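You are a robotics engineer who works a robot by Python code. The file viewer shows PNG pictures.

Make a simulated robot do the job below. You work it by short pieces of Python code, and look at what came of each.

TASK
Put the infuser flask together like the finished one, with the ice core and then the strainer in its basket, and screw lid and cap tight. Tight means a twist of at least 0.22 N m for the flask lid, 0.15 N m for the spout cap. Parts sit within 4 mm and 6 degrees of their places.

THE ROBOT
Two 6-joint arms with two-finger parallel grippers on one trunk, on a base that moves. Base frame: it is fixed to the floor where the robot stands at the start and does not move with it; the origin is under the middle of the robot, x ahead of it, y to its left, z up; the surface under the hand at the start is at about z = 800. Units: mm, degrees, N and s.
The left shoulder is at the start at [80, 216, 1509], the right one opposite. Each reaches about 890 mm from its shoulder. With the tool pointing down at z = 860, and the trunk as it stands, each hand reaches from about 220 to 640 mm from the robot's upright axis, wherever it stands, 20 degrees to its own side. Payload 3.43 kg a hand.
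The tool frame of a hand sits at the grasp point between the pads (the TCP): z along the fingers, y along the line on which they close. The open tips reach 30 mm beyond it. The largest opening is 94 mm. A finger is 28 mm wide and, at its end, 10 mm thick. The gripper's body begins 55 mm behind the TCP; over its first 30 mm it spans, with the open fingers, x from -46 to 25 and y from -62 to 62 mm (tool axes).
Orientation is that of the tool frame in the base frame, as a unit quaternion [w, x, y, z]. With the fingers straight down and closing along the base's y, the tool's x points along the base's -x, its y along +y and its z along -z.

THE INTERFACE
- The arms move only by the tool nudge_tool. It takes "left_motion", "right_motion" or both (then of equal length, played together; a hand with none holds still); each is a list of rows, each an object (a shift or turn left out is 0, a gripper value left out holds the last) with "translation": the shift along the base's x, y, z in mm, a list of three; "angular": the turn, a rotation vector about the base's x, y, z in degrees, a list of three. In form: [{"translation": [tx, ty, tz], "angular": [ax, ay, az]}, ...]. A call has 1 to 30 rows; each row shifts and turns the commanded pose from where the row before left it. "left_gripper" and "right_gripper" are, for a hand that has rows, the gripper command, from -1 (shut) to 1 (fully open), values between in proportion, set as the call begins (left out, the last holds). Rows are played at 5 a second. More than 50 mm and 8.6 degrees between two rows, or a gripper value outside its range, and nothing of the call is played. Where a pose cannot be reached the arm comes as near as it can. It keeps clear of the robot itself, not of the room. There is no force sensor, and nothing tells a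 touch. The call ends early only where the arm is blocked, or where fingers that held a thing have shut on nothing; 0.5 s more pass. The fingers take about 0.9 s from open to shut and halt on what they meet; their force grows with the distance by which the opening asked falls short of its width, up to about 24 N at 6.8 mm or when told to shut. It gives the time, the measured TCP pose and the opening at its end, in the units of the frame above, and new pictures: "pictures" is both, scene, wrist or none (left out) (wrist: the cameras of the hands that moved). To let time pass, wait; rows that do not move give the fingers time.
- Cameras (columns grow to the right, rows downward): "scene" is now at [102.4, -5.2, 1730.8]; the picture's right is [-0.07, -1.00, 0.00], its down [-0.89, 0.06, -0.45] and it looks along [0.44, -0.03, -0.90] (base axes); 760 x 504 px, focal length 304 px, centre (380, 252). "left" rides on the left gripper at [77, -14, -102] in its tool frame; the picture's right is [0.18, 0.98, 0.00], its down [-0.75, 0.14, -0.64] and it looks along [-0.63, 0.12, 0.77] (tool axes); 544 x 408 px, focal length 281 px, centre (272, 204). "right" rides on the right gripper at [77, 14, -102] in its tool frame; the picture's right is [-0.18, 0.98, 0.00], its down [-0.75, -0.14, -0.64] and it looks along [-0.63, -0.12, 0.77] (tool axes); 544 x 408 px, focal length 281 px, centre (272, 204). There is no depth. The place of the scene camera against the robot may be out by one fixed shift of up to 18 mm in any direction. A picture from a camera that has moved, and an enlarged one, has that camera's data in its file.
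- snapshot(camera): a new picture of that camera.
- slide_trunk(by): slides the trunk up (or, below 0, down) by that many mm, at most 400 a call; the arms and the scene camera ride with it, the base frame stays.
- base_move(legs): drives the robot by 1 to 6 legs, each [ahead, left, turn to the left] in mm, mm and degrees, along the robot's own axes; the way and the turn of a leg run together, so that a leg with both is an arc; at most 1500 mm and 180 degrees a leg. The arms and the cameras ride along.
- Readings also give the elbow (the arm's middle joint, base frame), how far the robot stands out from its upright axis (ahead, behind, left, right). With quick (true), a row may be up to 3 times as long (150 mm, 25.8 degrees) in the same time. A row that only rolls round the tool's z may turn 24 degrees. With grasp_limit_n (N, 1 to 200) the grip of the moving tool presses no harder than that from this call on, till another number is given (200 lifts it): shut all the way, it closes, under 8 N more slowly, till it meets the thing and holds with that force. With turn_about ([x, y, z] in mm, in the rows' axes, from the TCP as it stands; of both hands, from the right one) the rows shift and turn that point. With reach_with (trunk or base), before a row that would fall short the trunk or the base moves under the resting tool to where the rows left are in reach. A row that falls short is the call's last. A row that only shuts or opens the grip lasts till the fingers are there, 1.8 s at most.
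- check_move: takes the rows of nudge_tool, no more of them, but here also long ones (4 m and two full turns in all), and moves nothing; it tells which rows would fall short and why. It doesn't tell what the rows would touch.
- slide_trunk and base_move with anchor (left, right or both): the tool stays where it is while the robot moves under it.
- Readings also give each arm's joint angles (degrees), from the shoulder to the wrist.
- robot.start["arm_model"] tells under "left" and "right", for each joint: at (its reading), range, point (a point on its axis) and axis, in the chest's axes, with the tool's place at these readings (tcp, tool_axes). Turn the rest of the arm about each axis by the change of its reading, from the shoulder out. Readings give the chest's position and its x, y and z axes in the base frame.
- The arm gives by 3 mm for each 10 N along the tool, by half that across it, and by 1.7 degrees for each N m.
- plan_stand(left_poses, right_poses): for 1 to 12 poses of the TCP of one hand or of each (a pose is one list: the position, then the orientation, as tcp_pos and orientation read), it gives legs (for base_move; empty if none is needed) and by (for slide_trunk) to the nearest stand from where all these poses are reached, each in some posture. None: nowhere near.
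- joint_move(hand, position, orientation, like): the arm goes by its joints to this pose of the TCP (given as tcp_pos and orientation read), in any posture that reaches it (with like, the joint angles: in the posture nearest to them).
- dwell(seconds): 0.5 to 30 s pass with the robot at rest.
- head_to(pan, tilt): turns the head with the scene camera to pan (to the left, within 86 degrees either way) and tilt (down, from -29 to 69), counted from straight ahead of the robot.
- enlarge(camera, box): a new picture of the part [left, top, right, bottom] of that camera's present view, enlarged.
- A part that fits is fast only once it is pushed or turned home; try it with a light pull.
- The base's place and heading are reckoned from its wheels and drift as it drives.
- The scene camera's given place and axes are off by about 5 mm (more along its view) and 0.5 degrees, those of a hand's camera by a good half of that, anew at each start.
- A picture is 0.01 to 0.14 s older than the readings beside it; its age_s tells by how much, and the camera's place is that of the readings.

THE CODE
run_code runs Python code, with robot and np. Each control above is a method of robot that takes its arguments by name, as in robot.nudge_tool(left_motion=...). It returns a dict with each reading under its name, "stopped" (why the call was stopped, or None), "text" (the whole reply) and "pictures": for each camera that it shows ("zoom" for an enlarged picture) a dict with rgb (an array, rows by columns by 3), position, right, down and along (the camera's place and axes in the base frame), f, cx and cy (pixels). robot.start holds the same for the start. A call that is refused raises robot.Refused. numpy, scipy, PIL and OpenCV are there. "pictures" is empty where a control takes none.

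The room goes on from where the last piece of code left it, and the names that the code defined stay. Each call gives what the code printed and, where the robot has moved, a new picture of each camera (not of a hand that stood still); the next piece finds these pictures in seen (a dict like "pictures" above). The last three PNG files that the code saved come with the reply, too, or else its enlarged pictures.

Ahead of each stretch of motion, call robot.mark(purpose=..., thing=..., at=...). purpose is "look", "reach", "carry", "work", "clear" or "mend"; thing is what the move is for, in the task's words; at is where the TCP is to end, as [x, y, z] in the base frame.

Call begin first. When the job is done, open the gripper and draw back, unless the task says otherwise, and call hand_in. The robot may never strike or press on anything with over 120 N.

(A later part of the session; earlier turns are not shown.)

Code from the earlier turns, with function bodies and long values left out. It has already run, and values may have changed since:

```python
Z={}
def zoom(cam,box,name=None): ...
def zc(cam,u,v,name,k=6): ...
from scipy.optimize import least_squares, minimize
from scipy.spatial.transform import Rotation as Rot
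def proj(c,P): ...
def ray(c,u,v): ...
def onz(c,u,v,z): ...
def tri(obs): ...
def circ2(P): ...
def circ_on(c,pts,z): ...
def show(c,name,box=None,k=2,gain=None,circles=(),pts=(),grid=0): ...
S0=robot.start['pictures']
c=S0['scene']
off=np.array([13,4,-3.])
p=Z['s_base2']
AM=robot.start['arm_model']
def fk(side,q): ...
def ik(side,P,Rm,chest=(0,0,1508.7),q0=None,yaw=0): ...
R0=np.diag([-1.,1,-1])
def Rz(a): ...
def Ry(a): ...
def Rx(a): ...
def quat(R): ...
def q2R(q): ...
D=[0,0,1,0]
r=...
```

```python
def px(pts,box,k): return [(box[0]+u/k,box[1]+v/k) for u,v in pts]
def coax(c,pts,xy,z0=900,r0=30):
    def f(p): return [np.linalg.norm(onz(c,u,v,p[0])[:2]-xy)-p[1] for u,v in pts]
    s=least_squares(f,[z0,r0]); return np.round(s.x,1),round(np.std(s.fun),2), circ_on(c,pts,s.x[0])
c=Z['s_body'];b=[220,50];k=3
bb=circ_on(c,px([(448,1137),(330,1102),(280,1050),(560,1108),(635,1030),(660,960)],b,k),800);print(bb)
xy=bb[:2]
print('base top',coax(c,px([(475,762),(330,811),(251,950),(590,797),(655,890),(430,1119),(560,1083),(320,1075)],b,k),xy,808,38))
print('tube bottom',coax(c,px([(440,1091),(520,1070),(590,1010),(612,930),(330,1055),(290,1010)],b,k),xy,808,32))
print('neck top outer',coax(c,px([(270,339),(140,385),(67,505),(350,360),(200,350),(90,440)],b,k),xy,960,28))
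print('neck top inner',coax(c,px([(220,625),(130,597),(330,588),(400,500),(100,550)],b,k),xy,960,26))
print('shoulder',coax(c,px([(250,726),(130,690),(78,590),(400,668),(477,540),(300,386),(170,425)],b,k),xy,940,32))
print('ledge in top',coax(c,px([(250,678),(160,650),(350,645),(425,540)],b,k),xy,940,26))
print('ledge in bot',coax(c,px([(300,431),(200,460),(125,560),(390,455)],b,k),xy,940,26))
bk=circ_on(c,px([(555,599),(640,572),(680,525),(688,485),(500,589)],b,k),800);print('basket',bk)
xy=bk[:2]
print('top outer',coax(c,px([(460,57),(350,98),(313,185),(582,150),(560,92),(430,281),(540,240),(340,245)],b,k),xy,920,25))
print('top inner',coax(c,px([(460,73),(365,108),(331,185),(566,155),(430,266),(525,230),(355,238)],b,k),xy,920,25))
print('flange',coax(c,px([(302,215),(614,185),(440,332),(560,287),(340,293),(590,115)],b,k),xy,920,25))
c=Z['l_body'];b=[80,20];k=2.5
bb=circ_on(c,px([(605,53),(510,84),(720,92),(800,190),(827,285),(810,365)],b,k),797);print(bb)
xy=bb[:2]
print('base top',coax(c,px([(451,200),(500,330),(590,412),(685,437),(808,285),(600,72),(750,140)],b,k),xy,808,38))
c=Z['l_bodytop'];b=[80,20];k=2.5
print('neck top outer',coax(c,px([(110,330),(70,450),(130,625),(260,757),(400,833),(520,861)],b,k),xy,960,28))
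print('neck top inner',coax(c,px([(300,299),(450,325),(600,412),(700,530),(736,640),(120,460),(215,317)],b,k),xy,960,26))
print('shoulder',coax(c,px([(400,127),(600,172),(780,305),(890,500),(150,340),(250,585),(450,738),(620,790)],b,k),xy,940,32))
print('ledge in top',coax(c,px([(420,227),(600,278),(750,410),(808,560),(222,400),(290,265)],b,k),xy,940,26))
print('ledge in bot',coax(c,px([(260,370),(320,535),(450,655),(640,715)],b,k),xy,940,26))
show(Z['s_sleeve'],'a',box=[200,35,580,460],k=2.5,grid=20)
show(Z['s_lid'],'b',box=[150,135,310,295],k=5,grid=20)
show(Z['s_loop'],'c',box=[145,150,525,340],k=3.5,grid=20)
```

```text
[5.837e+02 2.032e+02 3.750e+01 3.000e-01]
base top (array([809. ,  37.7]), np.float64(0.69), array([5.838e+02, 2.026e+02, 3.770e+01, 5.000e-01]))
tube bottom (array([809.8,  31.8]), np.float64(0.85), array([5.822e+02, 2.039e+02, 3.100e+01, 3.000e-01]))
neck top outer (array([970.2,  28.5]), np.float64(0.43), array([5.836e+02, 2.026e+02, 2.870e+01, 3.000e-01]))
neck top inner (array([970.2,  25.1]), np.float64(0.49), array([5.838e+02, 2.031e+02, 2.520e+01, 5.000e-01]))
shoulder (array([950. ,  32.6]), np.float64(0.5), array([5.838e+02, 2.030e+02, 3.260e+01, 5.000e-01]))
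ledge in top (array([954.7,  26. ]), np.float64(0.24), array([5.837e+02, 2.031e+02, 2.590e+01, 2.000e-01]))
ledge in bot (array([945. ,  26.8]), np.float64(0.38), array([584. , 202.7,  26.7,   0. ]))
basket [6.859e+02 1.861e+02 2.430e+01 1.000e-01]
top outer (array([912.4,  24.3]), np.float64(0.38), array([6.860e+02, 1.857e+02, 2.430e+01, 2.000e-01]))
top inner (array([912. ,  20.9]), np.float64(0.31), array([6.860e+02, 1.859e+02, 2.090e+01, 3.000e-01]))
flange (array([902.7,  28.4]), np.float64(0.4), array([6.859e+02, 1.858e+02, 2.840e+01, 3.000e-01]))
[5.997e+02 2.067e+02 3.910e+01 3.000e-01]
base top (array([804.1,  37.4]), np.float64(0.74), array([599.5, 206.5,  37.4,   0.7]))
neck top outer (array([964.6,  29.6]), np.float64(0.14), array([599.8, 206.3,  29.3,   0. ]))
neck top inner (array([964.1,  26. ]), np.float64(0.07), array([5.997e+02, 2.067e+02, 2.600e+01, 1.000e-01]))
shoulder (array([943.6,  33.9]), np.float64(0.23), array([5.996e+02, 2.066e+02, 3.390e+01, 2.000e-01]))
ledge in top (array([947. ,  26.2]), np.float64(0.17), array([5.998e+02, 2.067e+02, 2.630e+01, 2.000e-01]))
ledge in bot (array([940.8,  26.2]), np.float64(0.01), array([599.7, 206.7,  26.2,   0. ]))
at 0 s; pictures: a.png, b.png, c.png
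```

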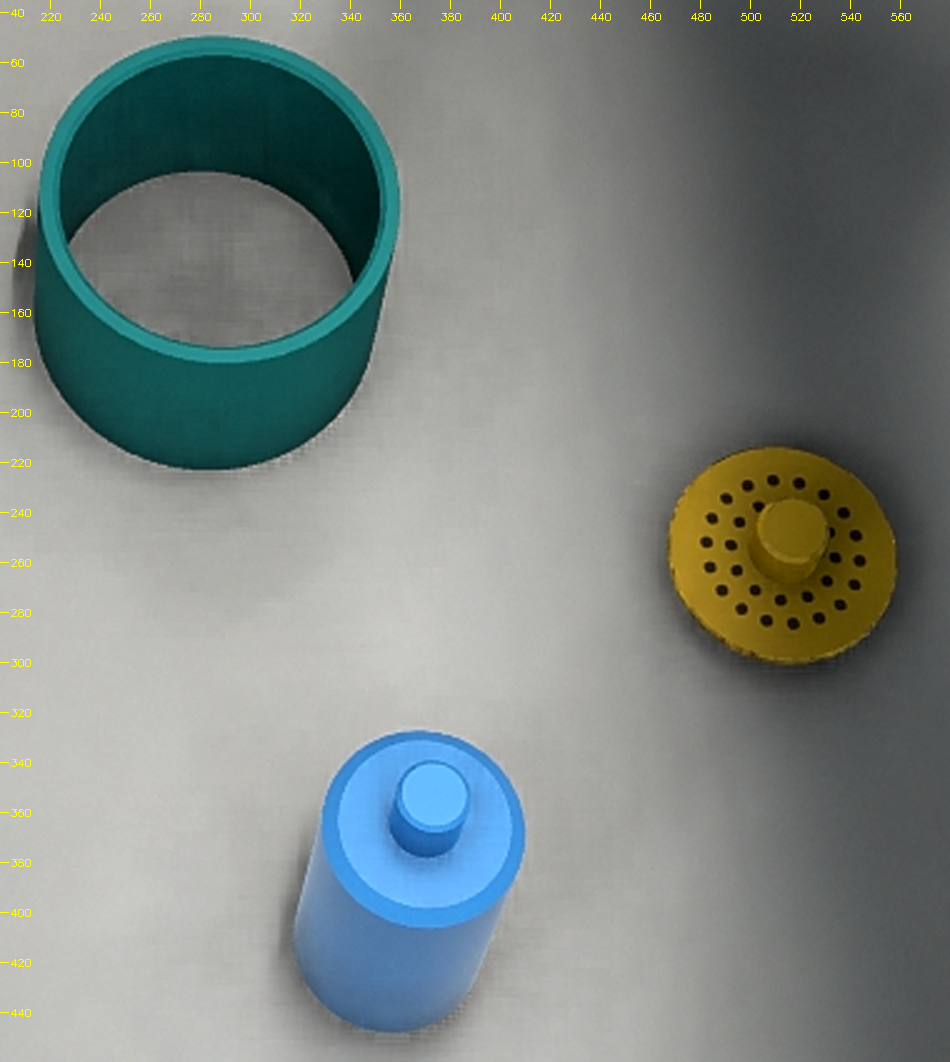

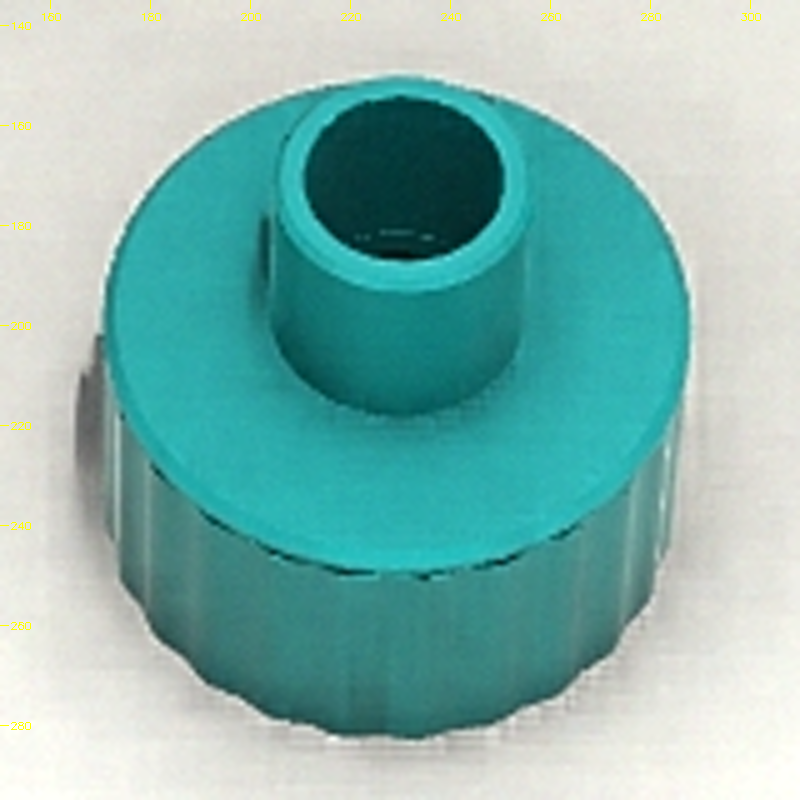

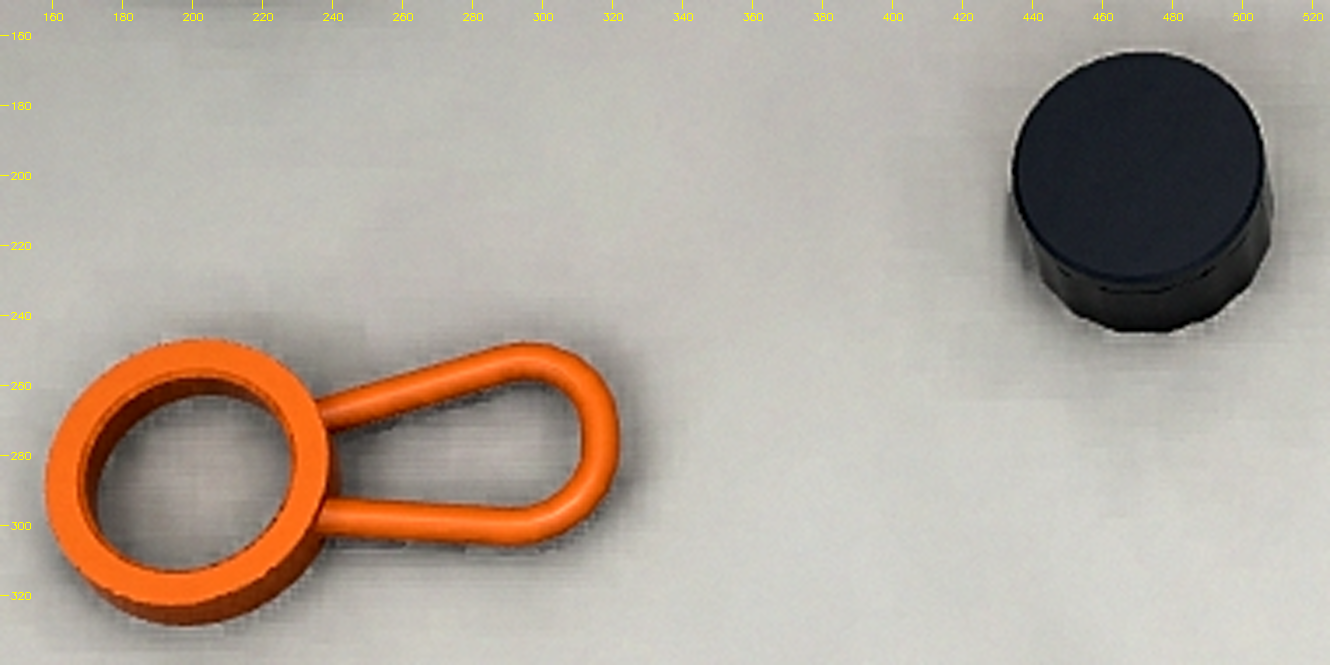

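```python
def multi(c,circs,x0,p0,b,k):
    # circs: list of (pts, zname/val, rname/val)
    names=list(p0)
    def f(p):
        d=dict(zip(names,p[2:]));out=[]
        for pts,z,r in circs:
            z=d.get(z,z);r=d.get(r,r)
            out+=[np.linalg.norm(onz(c,u,v,z)[:2]-p[:2])-r for u,v in px(pts,b,k)]
        return out
    s=least_squares(f,list(x0)+[p0[n] for n in names])
    print(np.round(s.x[:2],1),{n:round(float(v),1) for n,v in zip(names,s.x[2:])},round(np.std(s.fun),2))
    return s.x
c=Z['s_sleeve'];b=[200,35];k=2.5
print('sleeve');multi(c,[([(215,36),(40,200),(401,200),(225,363),(90,80),(340,80),(90,310),(350,315)],'h','ro'),
 ([(215,55),(59,205),(381,205),(225,347),(100,98),(330,100)],'h','ri'),
 ([(200,171),(68,245),(353,275),(120,193),(290,197)],800,'ri'),
 ([(205,470),(35,320),(80,420),(330,420),(370,350)],800,'ro')],(496,-96),dict(h=860,ro=38,ri=34),b,k)
print('ice');multi(c,[([(420,730),(322,825),(526,835),(428,928),(350,897),(497,900),(350,758),(495,760)],'h','r'),
 ([(294,935),(390,1032),(320,1003),(455,1007),(478,970)],800,'r'),
 ([(420,740),(337,825),(513,828),(428,908)],'h2','r2'),
 ([(425,857),(389,820),(461,825),(400,847),(450,847)],'h2','rk'),
 ([(432,760),(396,795),(470,798),(433,833)],'h3','rk')],(352,-120),dict(h=880,r=19,h2=883,r2=17,h3=900,rk=7),b,k)
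print('strainer');multi(c,[([(775,447),(669,545),(897,560),(790,662),(700,478),(865,482),(700,622),(865,632)],'h','r'),
 ([(787,583),(750,545),(823,555),(762,573),(812,573)],'h','rk'),
 ([(792,498),(756,530),(830,532),(794,565)],820,'rk')],(429,-215),dict(h=803,r=24,rk=7),b,k)
print('strainer2');multi(c,[([(775,447),(669,545),(897,560),(790,662),(700,478),(865,482),(700,622),(865,632)],806,'r'),
 ([(787,583),(750,545),(823,555),(762,573),(812,573)],'h1','rk'),
 ([(792,498),(756,530),(830,532),(794,565)],'h2','rk')],(429,-215),dict(h1=803,h2=820,r=24,rk=7),b,k)
c=Z['s_lid'];b=[150,135];k=5
print('lid');multi(c,[([(104,320),(692,320),(400,575),(200,145),(600,145),(230,530),(570,530)],'h','r'),
 ([(400,738),(120,580),(190,675),(290,725),(510,720),(610,660),(665,560)],800,'r'),
 ([(400,416),(272,320),(520,320),(320,392),(470,394)],'h','rs'),
 ([(400,75),(276,180),(532,180),(402,293),(312,260),(492,260)],'h2','rs'),
 ([(402,95),(304,180),(505,180),(403,260)],'h2','ri')],(704,-85),dict(h=835,r=34,h2=860,rs=14,ri=11),b,k)
c=Z['s_loop'];b=[145,150];k=3.5
print('cap');multi(c,[([(1142,51),(1012,172),(1267,160),(1138,288),(1050,87),(1230,83),(1050,255),(1228,250)],'h','r'),
 ([(1145,332),(1060,298),(1230,298),(1270,235),(1040,262)],800,'r')],(494,64),dict(h=825,r=20),b,k)
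print('loop');multi(c,[([(200,338),(45,485),(331,460),(175,606),(90,383),(290,372),(80,570),(285,562)],'h','r'),
 ([(185,626),(110,603),(280,592),(325,535)],800,'r'),
 ([(200,378),(85,480),(292,465),(180,571)],'h','ri'),
 ([(210,394),(97,495),(135,425)],800,'ri')],(458,212),dict(h=810,r=21,ri=15),b,k)
for uv in [(620,440),(580,440),(528,342),(515,546),(330,415),(330,517)]: print(np.round(onz(c,*px([uv],b,k)[0],806),1))
```

```text
sleeve
[495.5 -95.7] {'h': 859.6, 'ro': 37.8, 'ri': 33.8} 0.3
ice
[ 351.5 -119.4] {'h': 878.3, 'r': 19.6, 'h2': 881.8, 'r2': 16.7, 'h3': 898.5, 'rk': 6.9} 0.19
strainer
[ 427.  -213.3] {'h': 807.9, 'r': 24.3, 'rk': 7.5} 0.4
strainer2
[ 427.4 -213.6] {'h1': 808.8, 'h2': 818.9, 'r': 24.4, 'rk': 7.7} 0.27
lid
[703.5 -83.8] {'h': 837.6, 'r': 34.7, 'h2': 865.5, 'rs': 14.4, 'ri': 11.5} 0.51
cap
[493.8  63.8] {'h': 818.2, 'r': 19.7} 0.3
loop
[458.2 211.3] {'h': 808.0, 'r': 21.7, 'ri': 15.7} 0.21
[459.4 145.7 806. ]
[459.9 151.8 806. ]
[476.6 160.  806. ]
[443.4 161.5 806. ]
[466.8 190.3 806. ]
[450.1 189.8 806. ]
at 0 s; pictures: none, as the robot has not moved
```

```python
def Rt(az,t=0,roll=0): return Rz(az)@Ry(-t)@R0@Rz(roll)
def tcp_for(P,R,d): return np.array(P,float)-R[:,2]*d
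def marg(side,P,R,base,tr):
    q,e=ik(side,P,R,chest=(base[0],base[1],1508.7+tr),yaw=base[2],q0=[0,30,0,60,0,-60 if R[2,2]<-.8 else 20,0])
    return q,e
T=797
keys=[('bask pick','right',(700,190,T+106),Rt(35,12),30),('bask hi','right',(599,207,T+168+106+10),Rt(40,12),30),
('ice pick','right',(365,-116,T+88),Rt(20,0),30),('ice hi','right',(599,207,T+180+88+8),Rt(40,0),30),
('lid pick','right',(717,-80,T+14),Rt(10,0),30),('lid hi','right',(599,207,T+194+14+8),Rt(40,0),30),('loop','right',(471,215,T+2),Rt(70,0),30),
('slv pick','left',(511,-93,T+45),Rt(-35,62),15),('slv lo','left',(599,207,T+53),Rt(-40,62),15),('hold','left',(599,207,T+98),Rt(-45,85),15)]
for base,tr in [((0,0,20),-120),((0,0,20),-90),((20,-30,22),-100),((30,-50,22),-100)]:
    print(base,tr)
    for n,s,P,R,d in keys:
        print('  ',n,*marg(s,tcp_for(P,R,d),R,base,tr))
p=zoom('right',[330,100,530,250],'r_f1');show(p,'a',k=2,grid=20)
p=zoom('right',[50,140,230,275],'r_f2');show(p,'b',k=2,grid=20)
p=zc('scene',235,205,'s_lh');show(p,'c',box=[250,80,600,440],k=3,grid=20)
```

```text
(0, 0, 20) -120
   bask pick [-13.4  48.5   0.   40.3   0.3 -76.8  -1.6] 0.0
   bask hi [-2.04e+01  4.18e+01  0.00e+00  8.57e+01 -1.00e-01 -1.15e+02  3.00e-01] 5.3
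   ice pick [   4.7  -19.1    0.   131.3   -0.  -112.2   -4.7] 0.0
   ice hi [ -20.3   50.8    0.    65.5    0.  -115.     0.3] 23.5
   lid pick [ 10.5  42.8   0.   35.2  -0.  -78.   -0.5] 0.0
   lid hi [ -20.3   45.3    0.    67.3    0.  -112.6    0.3] 0.0
   loop [-30.5  25.5   0.   63.2   0.  -88.8 -19.5] 0.0
   slv pick [ -50.4   10.9    0.    68.2 -164.    17.6  162.6] 4.6
   slv lo [  -7.2   20.2    0.    56.7 -115.5   51.2   95.6] 0.0
   hold [ -3.4  25.    0.   41.2 -82.8  62.1  65.7] 0.0
(0, 0, 20) -90
   bask pick [-13.4  51.    0.   29.9   0.4 -68.9  -1.7] 0.0
   bask hi [-2.040e+01  3.940e+01  0.000e+00  8.490e+01 -1.000e-01 -1.123e+02
  3.000e-01] 0.0
   ice pick [   4.7  -20.3    0.   126.6   -0.  -106.4   -4.7] 0.0
   ice hi [ -20.3   47.4    0.    68.     0.  -115.     0.3] 7.1
   lid pick [ 10.5  51.2   0.   12.5  -0.  -63.5  -0.5] 2.2
   lid hi [ -20.3   43.9    0.    64.5    0.  -108.3    0.3] 0.0
   loop [-30.5  26.8   0.   55.7   0.  -82.5 -19.5] 0.0
   slv pick [ -51.1   12.9    0.    60.1 -162.4   11.5  160.9] 0.0
   slv lo [  -7.2   23.2    0.    46.1 -109.6   48.3   86.4] 0.0
   hold [ -3.4  36.6   0.   12.5 -74.4  65.4  47. ] 0.4
(20, -30, 22) -100
   bask pick [-14.7  47.2   0.   39.2  -0.4 -74.4   1.8] 0.0
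   bask hi [ -22.2   39.8    0.    86.1   -0.9 -114.     3.7] 0.0
   ice pick [  -1.8  -22.7    0.   130.1    0.  -107.4    3.8] 0.0
   ice hi [ -21.8   48.1    0.    67.8    0.  -115.     3.8] 14.8
   lid pick [  9.5  37.9   0.   40.6  -0.  -78.5   2.5] 0.0
   lid hi [ -21.8   43.8    0.    66.5    0.  -110.3    3.8] 0.0
   loop [-32.5  27.1   0.   57.1   0.  -84.2 -15.5] 0.0
   slv pick [ -50.2    7.5    0.    69.2 -157.6   16.   155.2] 0.0
   slv lo [  -5.2   21.1    0.    51.4 -112.2   53.    88.5] 0.0
   hold [ -1.4  28.9   0.   30.1 -81.4  66.6  58.3] 0.0
(30, -50, 22) -100
   bask pick [-16.8  48.7   0.   36.2  -0.8 -73.    4. ] 0.0
   bask hi [ -24.4   40.9    0.    84.1   -1.4 -113.1    5.7] 0.0
   ice pick [  -8.   -22.7    0.   130.1    0.  -107.4   10. ] 0.0
   ice hi [ -23.9   49.1    0.    66.4    0.  -115.     5.9] 9.4
   lid pick [  7.3  36.3   0.   43.4  -0.  -79.7   4.7] 0.0
   lid hi [ -23.9   45.1    0.    63.9    0.  -109.1    5.9] 0.0
   loop [-34.7  29.5   0.   53.    0.  -82.6 -13.3] 0.0
   slv pick [ -48.1    4.3    0.    73.1 -153.2   17.6  150.1] 0.0
   slv lo [  -2.4   20.4    0.    52.5 -112.6   55.6   87.7] 0.0
   hold [  1.4  28.2   0.   31.4 -83.2  68.9  59.2] 0.0
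at 0 s; pictures: a.png, b.png, c.png
```

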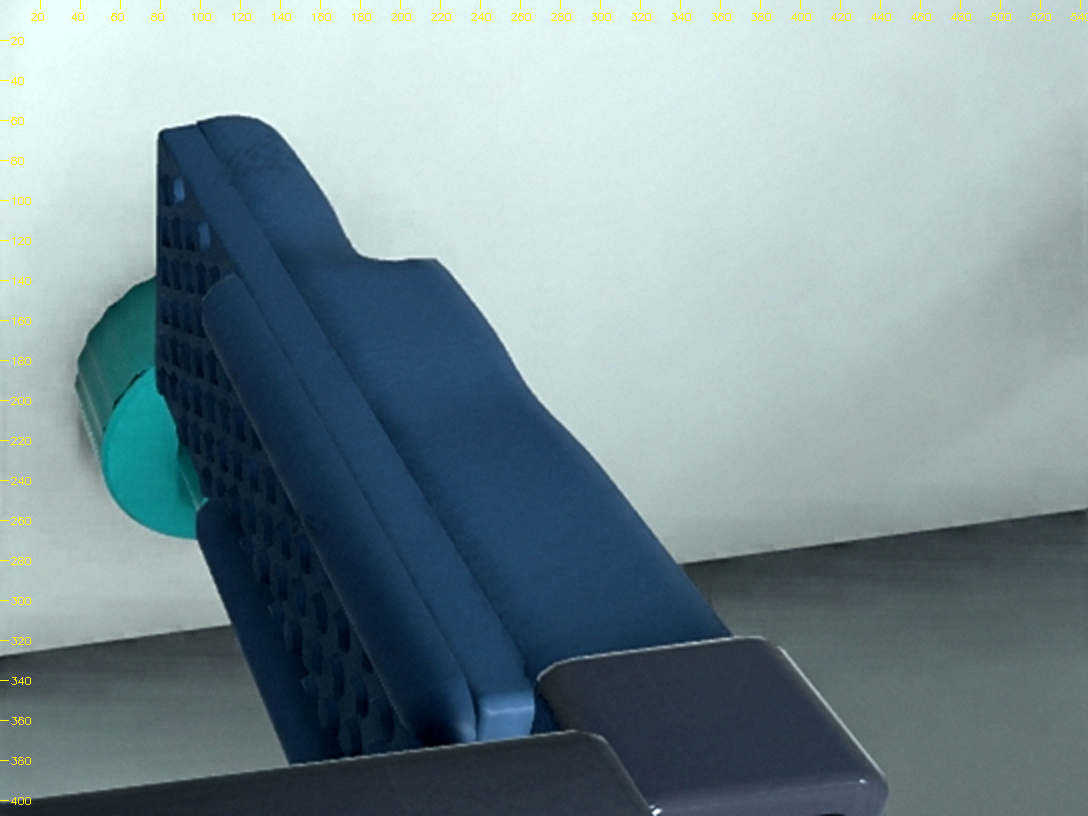

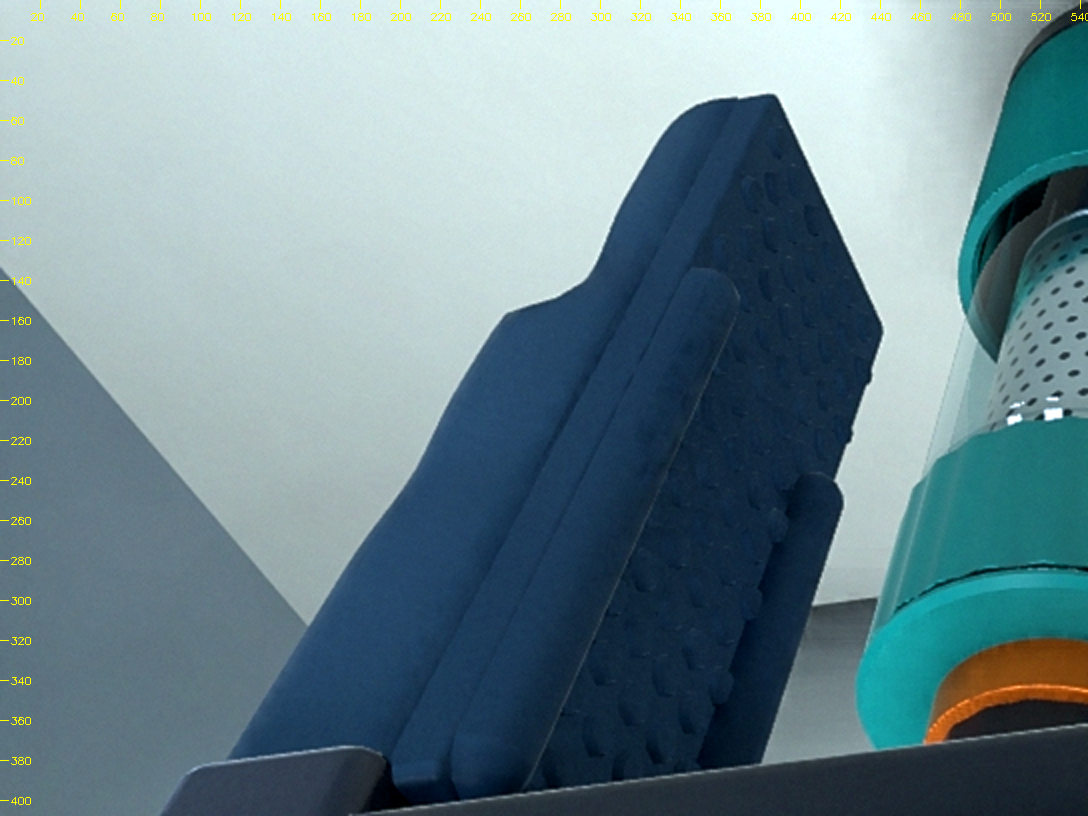

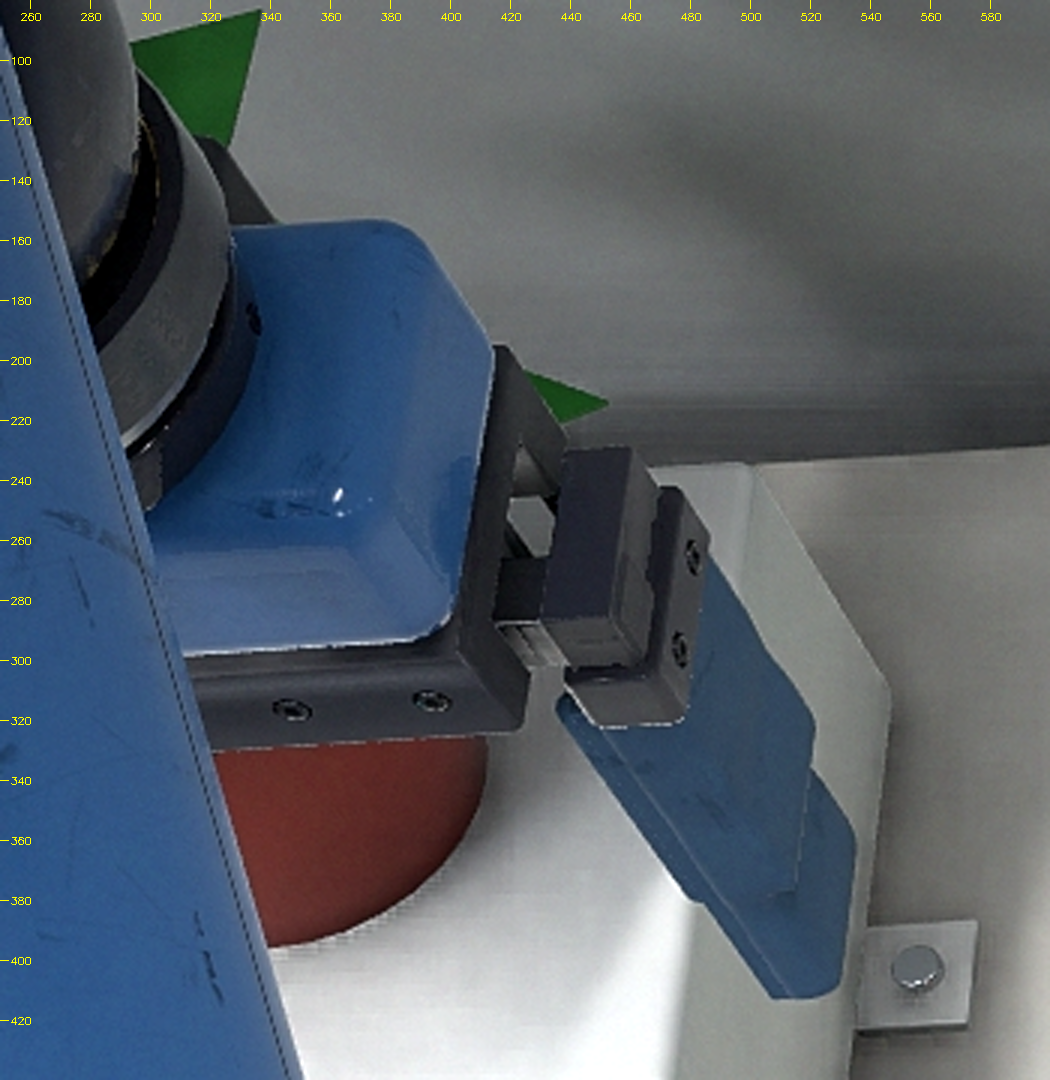

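```python
def totool(c,P,R):
    d=dict(c); d['position']=R.T@(c['position']-np.array(P))
    for k in ('right','down','along'): d[k]=R.T@c[k]
    return d
st=robot.start
PR,RR=np.array(st['right_tcp_pos']),q2R(st['right_orientation'])
def onplane(c,u,v,ax,val):
    d=ray(c,u,v); return c['position']+d*(val-c['position'][ax])/d[ax]
c=totool(Z['r_f1'],PR,RR);print(c['position'],c['right'],c['down'],c['along'])
for n,uv in [('tip near',(159,131)),('tip far',(156,390)),('rib end near',(235,277)),('rib far end',(215,500))]:
    print(n,np.round(onplane(c,uv[0]/2,uv[1]/2,1,47),1))
for n,uv in [('tip near',(159,131)),('pad back',(198,122)),('tip outer',(268,125)),('step0',(360,257)),('step1',(437,260)),('x',(530,390)),('rib top',(203,305)),('root',(730,635))]:
    print(n,np.round(onplane(c,uv[0]/2,uv[1]/2,0,14),1))
c=totool(Z['r_f2'],PR,RR)
for n,uv in [('tip near',(777,95)),('tip far',(883,331)),('rib end near',(695,268)),('rib far end',(805,475))]:
    print(n,np.round(onplane(c,uv[0]/2,uv[1]/2,1,-47),1))
for n,uv in [('tip near',(777,95)),('pad back',(738,98)),('tip outer',(680,112)),('step0',(588,280)),('step1',(507,315)),('rib top',(740,297)),('root',(230,758))]:
    print(n,np.round(onplane(c,uv[0]/2,uv[1]/2,0,14),1))
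c=Z['s_lh']
for n,uv,z in [('box far bottom',(890,690),800),('tab',(976,920),802)]: print(n,np.round(onz(c,*px([uv],[250,80],3)[0],z)+off))
c=Z['s_body']
print('box near bottom',np.round(onz(c,75,350,800)+off))
for z in (860,880,900): print('box near top',np.round(onz(c,24,283,z)+off))
p=zoom('left',[40,110,220,245],'l_f1');show(p,'a',k=2,grid=20)
p=zoom('left',[330,140,510,275],'l_f2');show(p,'b',k=2,grid=20)
```

```text
[  78.    14.7 -103.7] [-1.842e-01  9.829e-01  1.000e-04] [-0.7541 -0.1413 -0.6414] [-0.6304 -0.1182  0.7671]
tip near [10.5 47.  31.6]
tip far [-18.6  47.   31.6]
rib end near [ 9.6 47.   5.8]
rib far end [-15.5  47.    8.6]
tip near [14.  45.3 24.7]
pad back [14.  48.8 25.1]
tip outer [14.  54.  22.3]
step0 [14.  54.  -1.2]
step1 [14.  58.8 -3.2]
x [ 14.   58.4 -20.3]
rib top [14.  41.8 -4.3]
root [ 14.   59.  -43.9]
tip near [ 13.4 -47.   25.1]
tip far [-12.6 -47.   24.7]
rib end near [ 13.  -47.    0.2]
rib far end [ -8.6 -47.    0.2]
tip near [ 14.  -46.4  23.9]
pad back [ 14.  -50.2  24.6]
tip outer [ 14.  -55.3  23.8]
step0 [ 14.  -54.8  -0.7]
step1 [ 14.  -60.2  -3.7]
rib top [ 14.  -41.1  -6.1]
root [ 14.  -60.4 -44.2]
box far bottom [760. 380. 797.]
tab [703. 357. 799.]
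box near bottom [622. 379. 797.]
box near top [633. 386. 857.]
box near top [621. 377. 877.]
box near top [609. 368. 897.]
at 0 s; pictures: a.png, b.png
```

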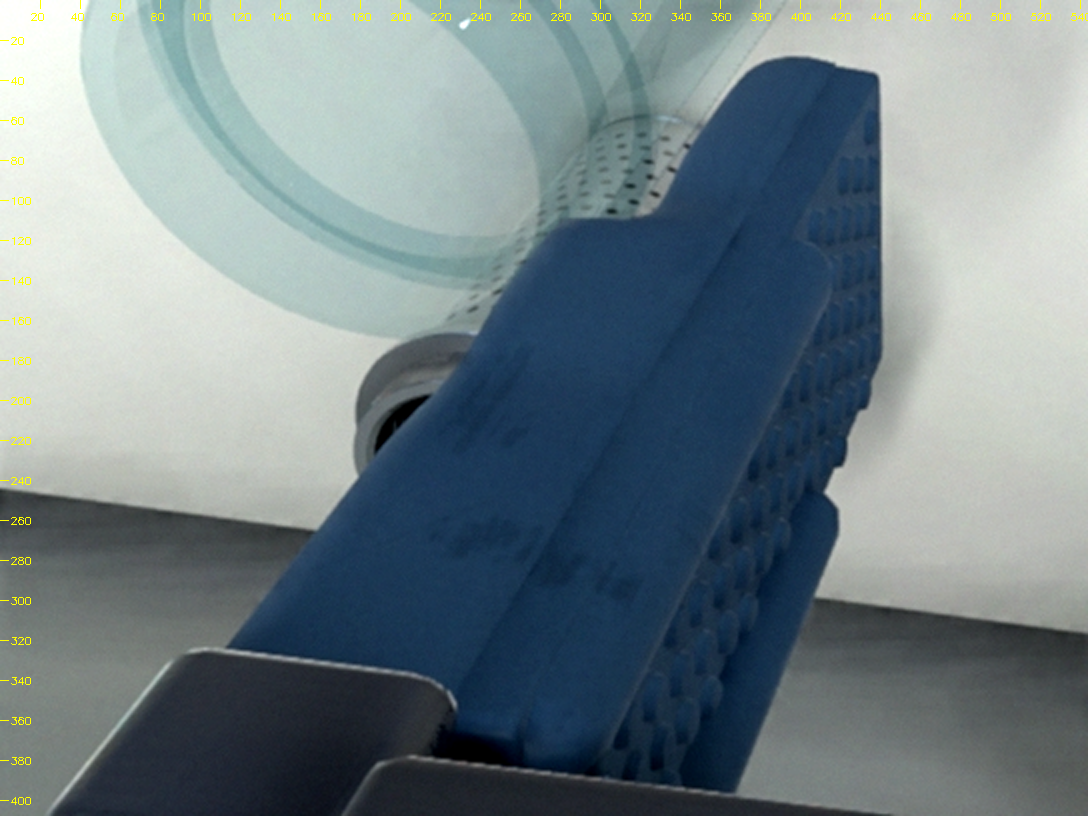

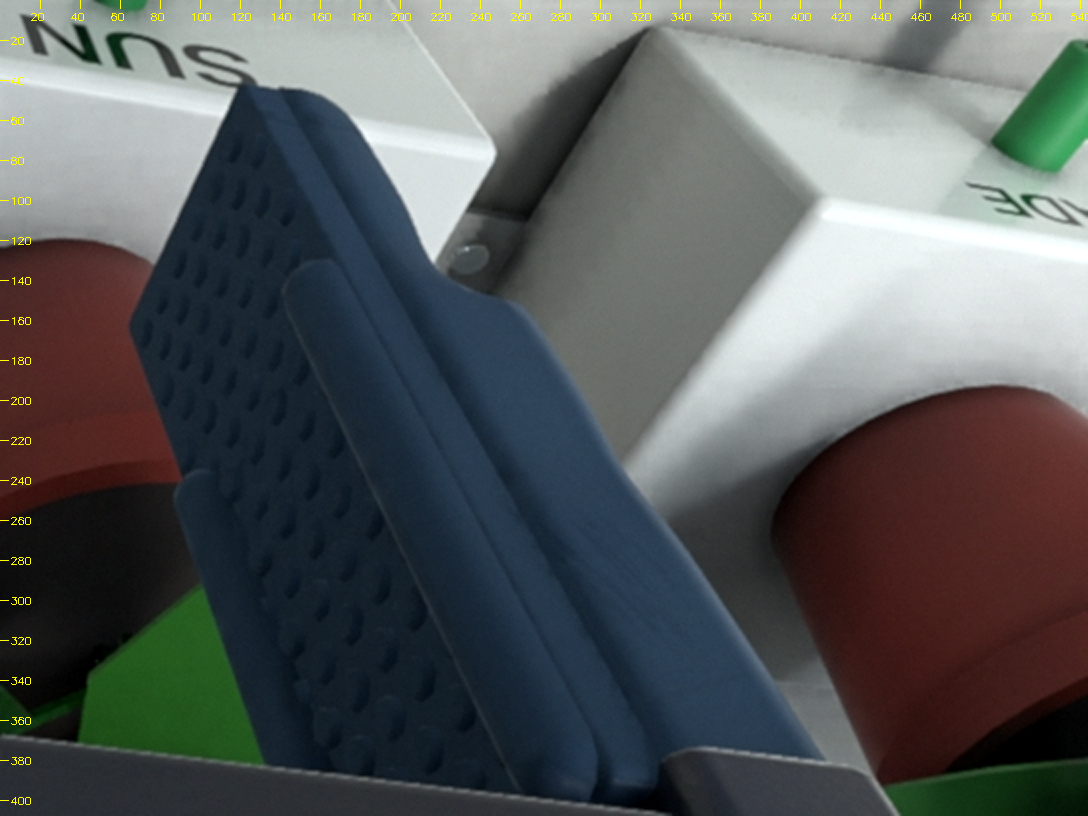

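```python
PL,RL=np.array(st['left_tcp_pos']),q2R(st['left_orientation'])
def calib(obs):
    def f(p):
        out=[]
        for c,uv,X in obs:
            d=dict(c);d['position']=c['position']+p[:3]
            X=np.array(X,float);X[0]*=p[3]/14
            out+=list((proj(d,X)[0]-np.array(uv)/2)/c['f']*150)
        return out
    s=least_squares(f,[0,0,0,14]);print(np.round(s.x,2),np.round(s.fun,2),np.round(obs[0][0]['position']+s.x[:3],1))
c1=totool(Z['r_f1'],PR,RR);c2=totool(Z['r_f2'],PR,RR)
calib([(c1,(159,131),(14,47,30)),(c1,(156,390),(-14,47,30)),(c2,(777,95),(14,-47,30)),(c2,(883,331),(-14,-47,30))])
c1=totool(Z['l_f1'],PL,RL);c2=totool(Z['l_f2'],PL,RL)
calib([(c1,(878,73),(14,-47,30)),(c1,(882,357),(-14,-47,30)),(c2,(239,85),(14,47,30)),(c2,(129,325),(-14,47,30))])
show(Z['r_fin'],'a',box=[160,35,380,375],k=3,grid=20)
```

```text
[ 1.15  1.09  2.87 13.73] [-0.01  0.19 -0.02 -0.45 -0.18 -0.15  0.23  0.41] [  79.1   15.8 -100.8]
[-1.92 -2.41  3.15 13.4 ] [ 0.03  0.15 -0.05 -0.1   0.11 -0.12 -0.11  0.07] [ 76.6 -16.8 -98.8]
at 0 s; pictures: a.png
```

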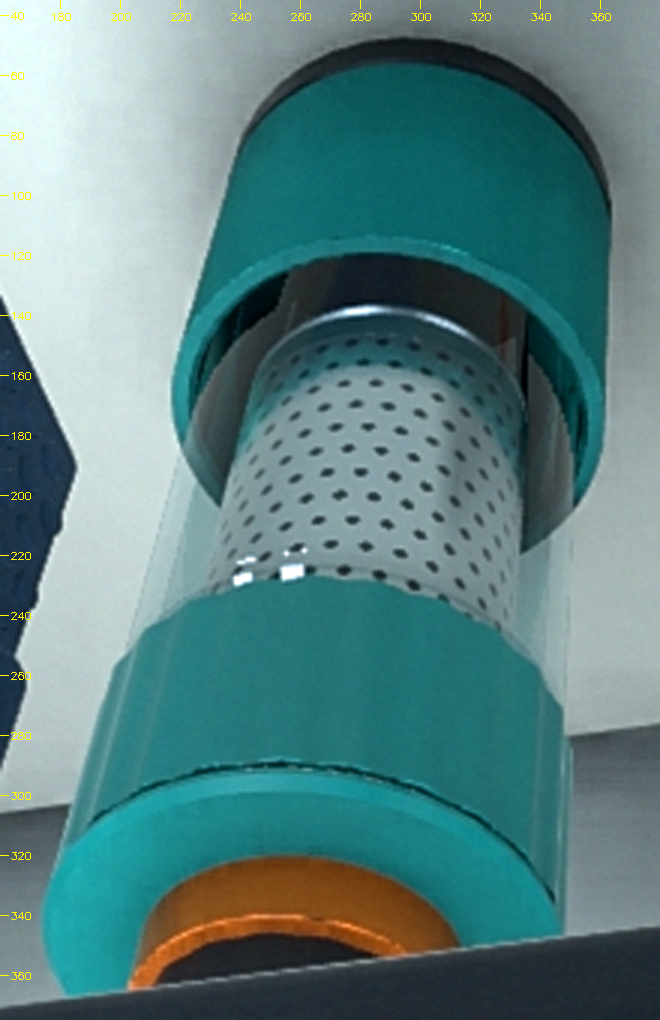

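```python
robot.mark(purpose='reach',thing='flask parts (face the flask body)',at=[587,-17,969])
r=robot.base_move(legs=[[8,-35,22]])
print(r['text'])
if r['stopped'] is None:
    S1=r['pictures']['scene']
    Z['r1']=robot.snapshot(camera='right')['pictures']['right']; st1=r
    zc('right',*proj(Z['r1'],[717,-80,830])[0],'r1_lid',k=3)
    r=robot.slide_trunk(by=-100)
    print(r['text']); st2=r
```

```text
t: 1.5
left_tcp_pos: [393.1, 495.4, 1068.6]
left_orientation: [0.0, -0.197, 0.98, -0.001]
left_finger_gap: 94.2
left_joint angles: [14.8, 23.9, 0.0, 87.9, 0.1, -111.8, -14.8]
left_elbow: [146.0, 308.2, 1192.1]
right_tcp_pos: [584.6, -5.6, 1069.2]
right_orientation: [-0.001, -0.197, 0.98, -0.001]
right_finger_gap: 94.1
right_joint angles: [-2.5, 18.8, 0.0, 95.6, -0.1, -114.5, 2.4]
right_elbow: [311.0, -134.9, 1178.0]
trunk travel left (down, up): [-840.0, 0.0]
robot x, y, heading: [13.0, -33.1, 22.9]
stands out: [600.0, 376.0, 403.0, 343.0]
chest position: [15.5, -31.2, 1508.6]
chest axes: [[0.9225, 0.386, -0.0006], [-0.386, 0.9225, -0.001], [0.0001, 0.0011, 1.0]]
head pan, tilt: [-4.2, 63.5]
t: 3.2
left_tcp_pos: [394.2, 494.7, 970.6]
left_orientation: [-0.001, -0.196, 0.981, 0.0]
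left_finger_gap: 94.2
left_joint angles: [14.7, 23.9, 0.0, 87.9, 0.0, -111.8, -14.7]
left_elbow: [148.5, 307.7, 1092.4]
right_tcp_pos: [584.9, -7.6, 969.8]
right_orientation: [-0.001, -0.196, 0.981, 0.0]
right_finger_gap: 94.1
right_joint angles: [-2.4, 18.8, 0.0, 95.7, 0.0, -114.5, 2.4]
right_elbow: [307.7, -135.2, 1077.5]
trunk travel left (down, up): [-740.0, 100.0]
robot x, y, heading: [13.0, -33.1, 22.8]
stands out: [600.0, 376.0, 402.0, 343.0]
chest position: [13.8, -32.4, 1409.2]
chest axes: [[0.9229, 0.385, -0.0002], [-0.385, 0.9229, 0.0], [0.0001, 0.0001, 1.0]]
head pan, tilt: [-4.2, 63.5]
at 3 s; pictures: scene, right, left, 025_zoom.png
```

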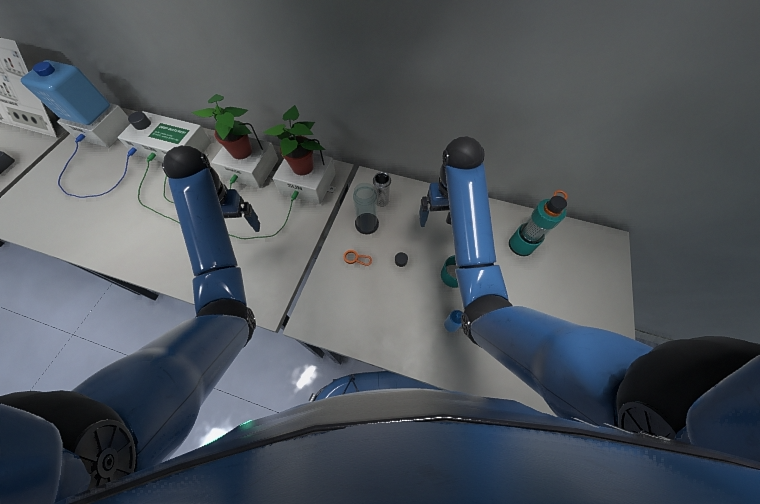

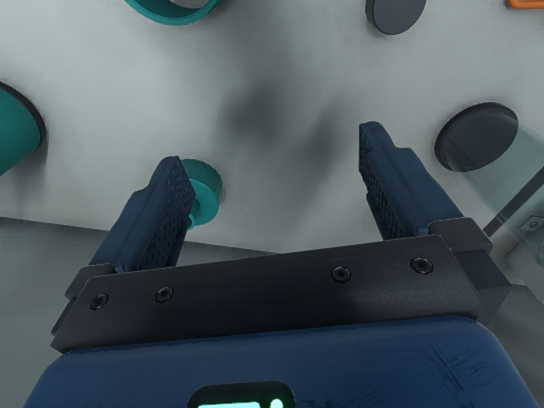

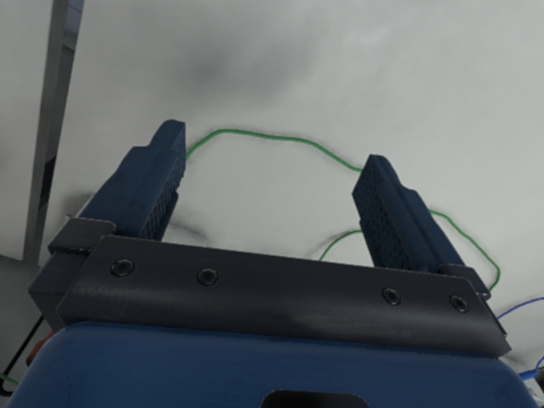

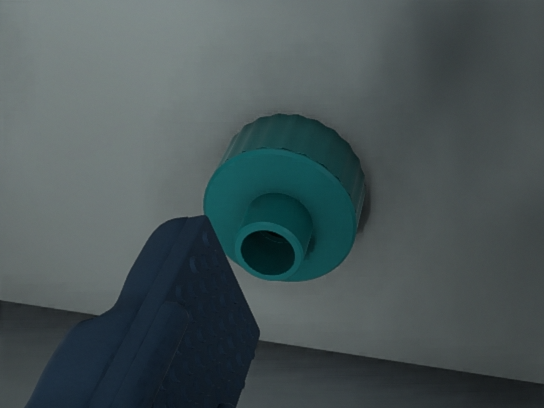

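```python
S2=seen
Z['r2']=seen['right']
p=zc('scene',540,222,'s2_fin');show(p,'a',box=[170,20,590,484],k=2.2,grid=20)
p=zc('scene',375,205,'s2_body')
p=zc('scene',405,255,'s2_loop')
p=zc('scene',440,300,'s2_ice');show(p,'b',k=1.5)
p=zc('right',478,138,'r2_base',k=4);show(p,'c',k=1.5)
p=zc('right',175,30,'r2_slv',k=4)
p=zc('right',395,30,'r2_cap',k=4)
for s in (st,st1,st2):
    pass
for n,s in (('r1',st1),('r2',st2)):
    c=totool(Z[n],s['right_tcp_pos'],q2R(s['right_orientation']));print(c['position'],c['along'])
r=robot.snapshot(camera='right');print(r['text'],r.keys())
```

```text
[  77.22269561   13.55176664 -102.53972354] [-0.63062633 -0.11946192  0.76680463]
[  77.72989734   13.89445451 -102.64237523] [-0.63264813 -0.11925253  0.76521453]
taken dict_keys(['stopped', 'text', 'taken', 'pictures'])
at 3 s; pictures: a.png, b.png, c.png
```

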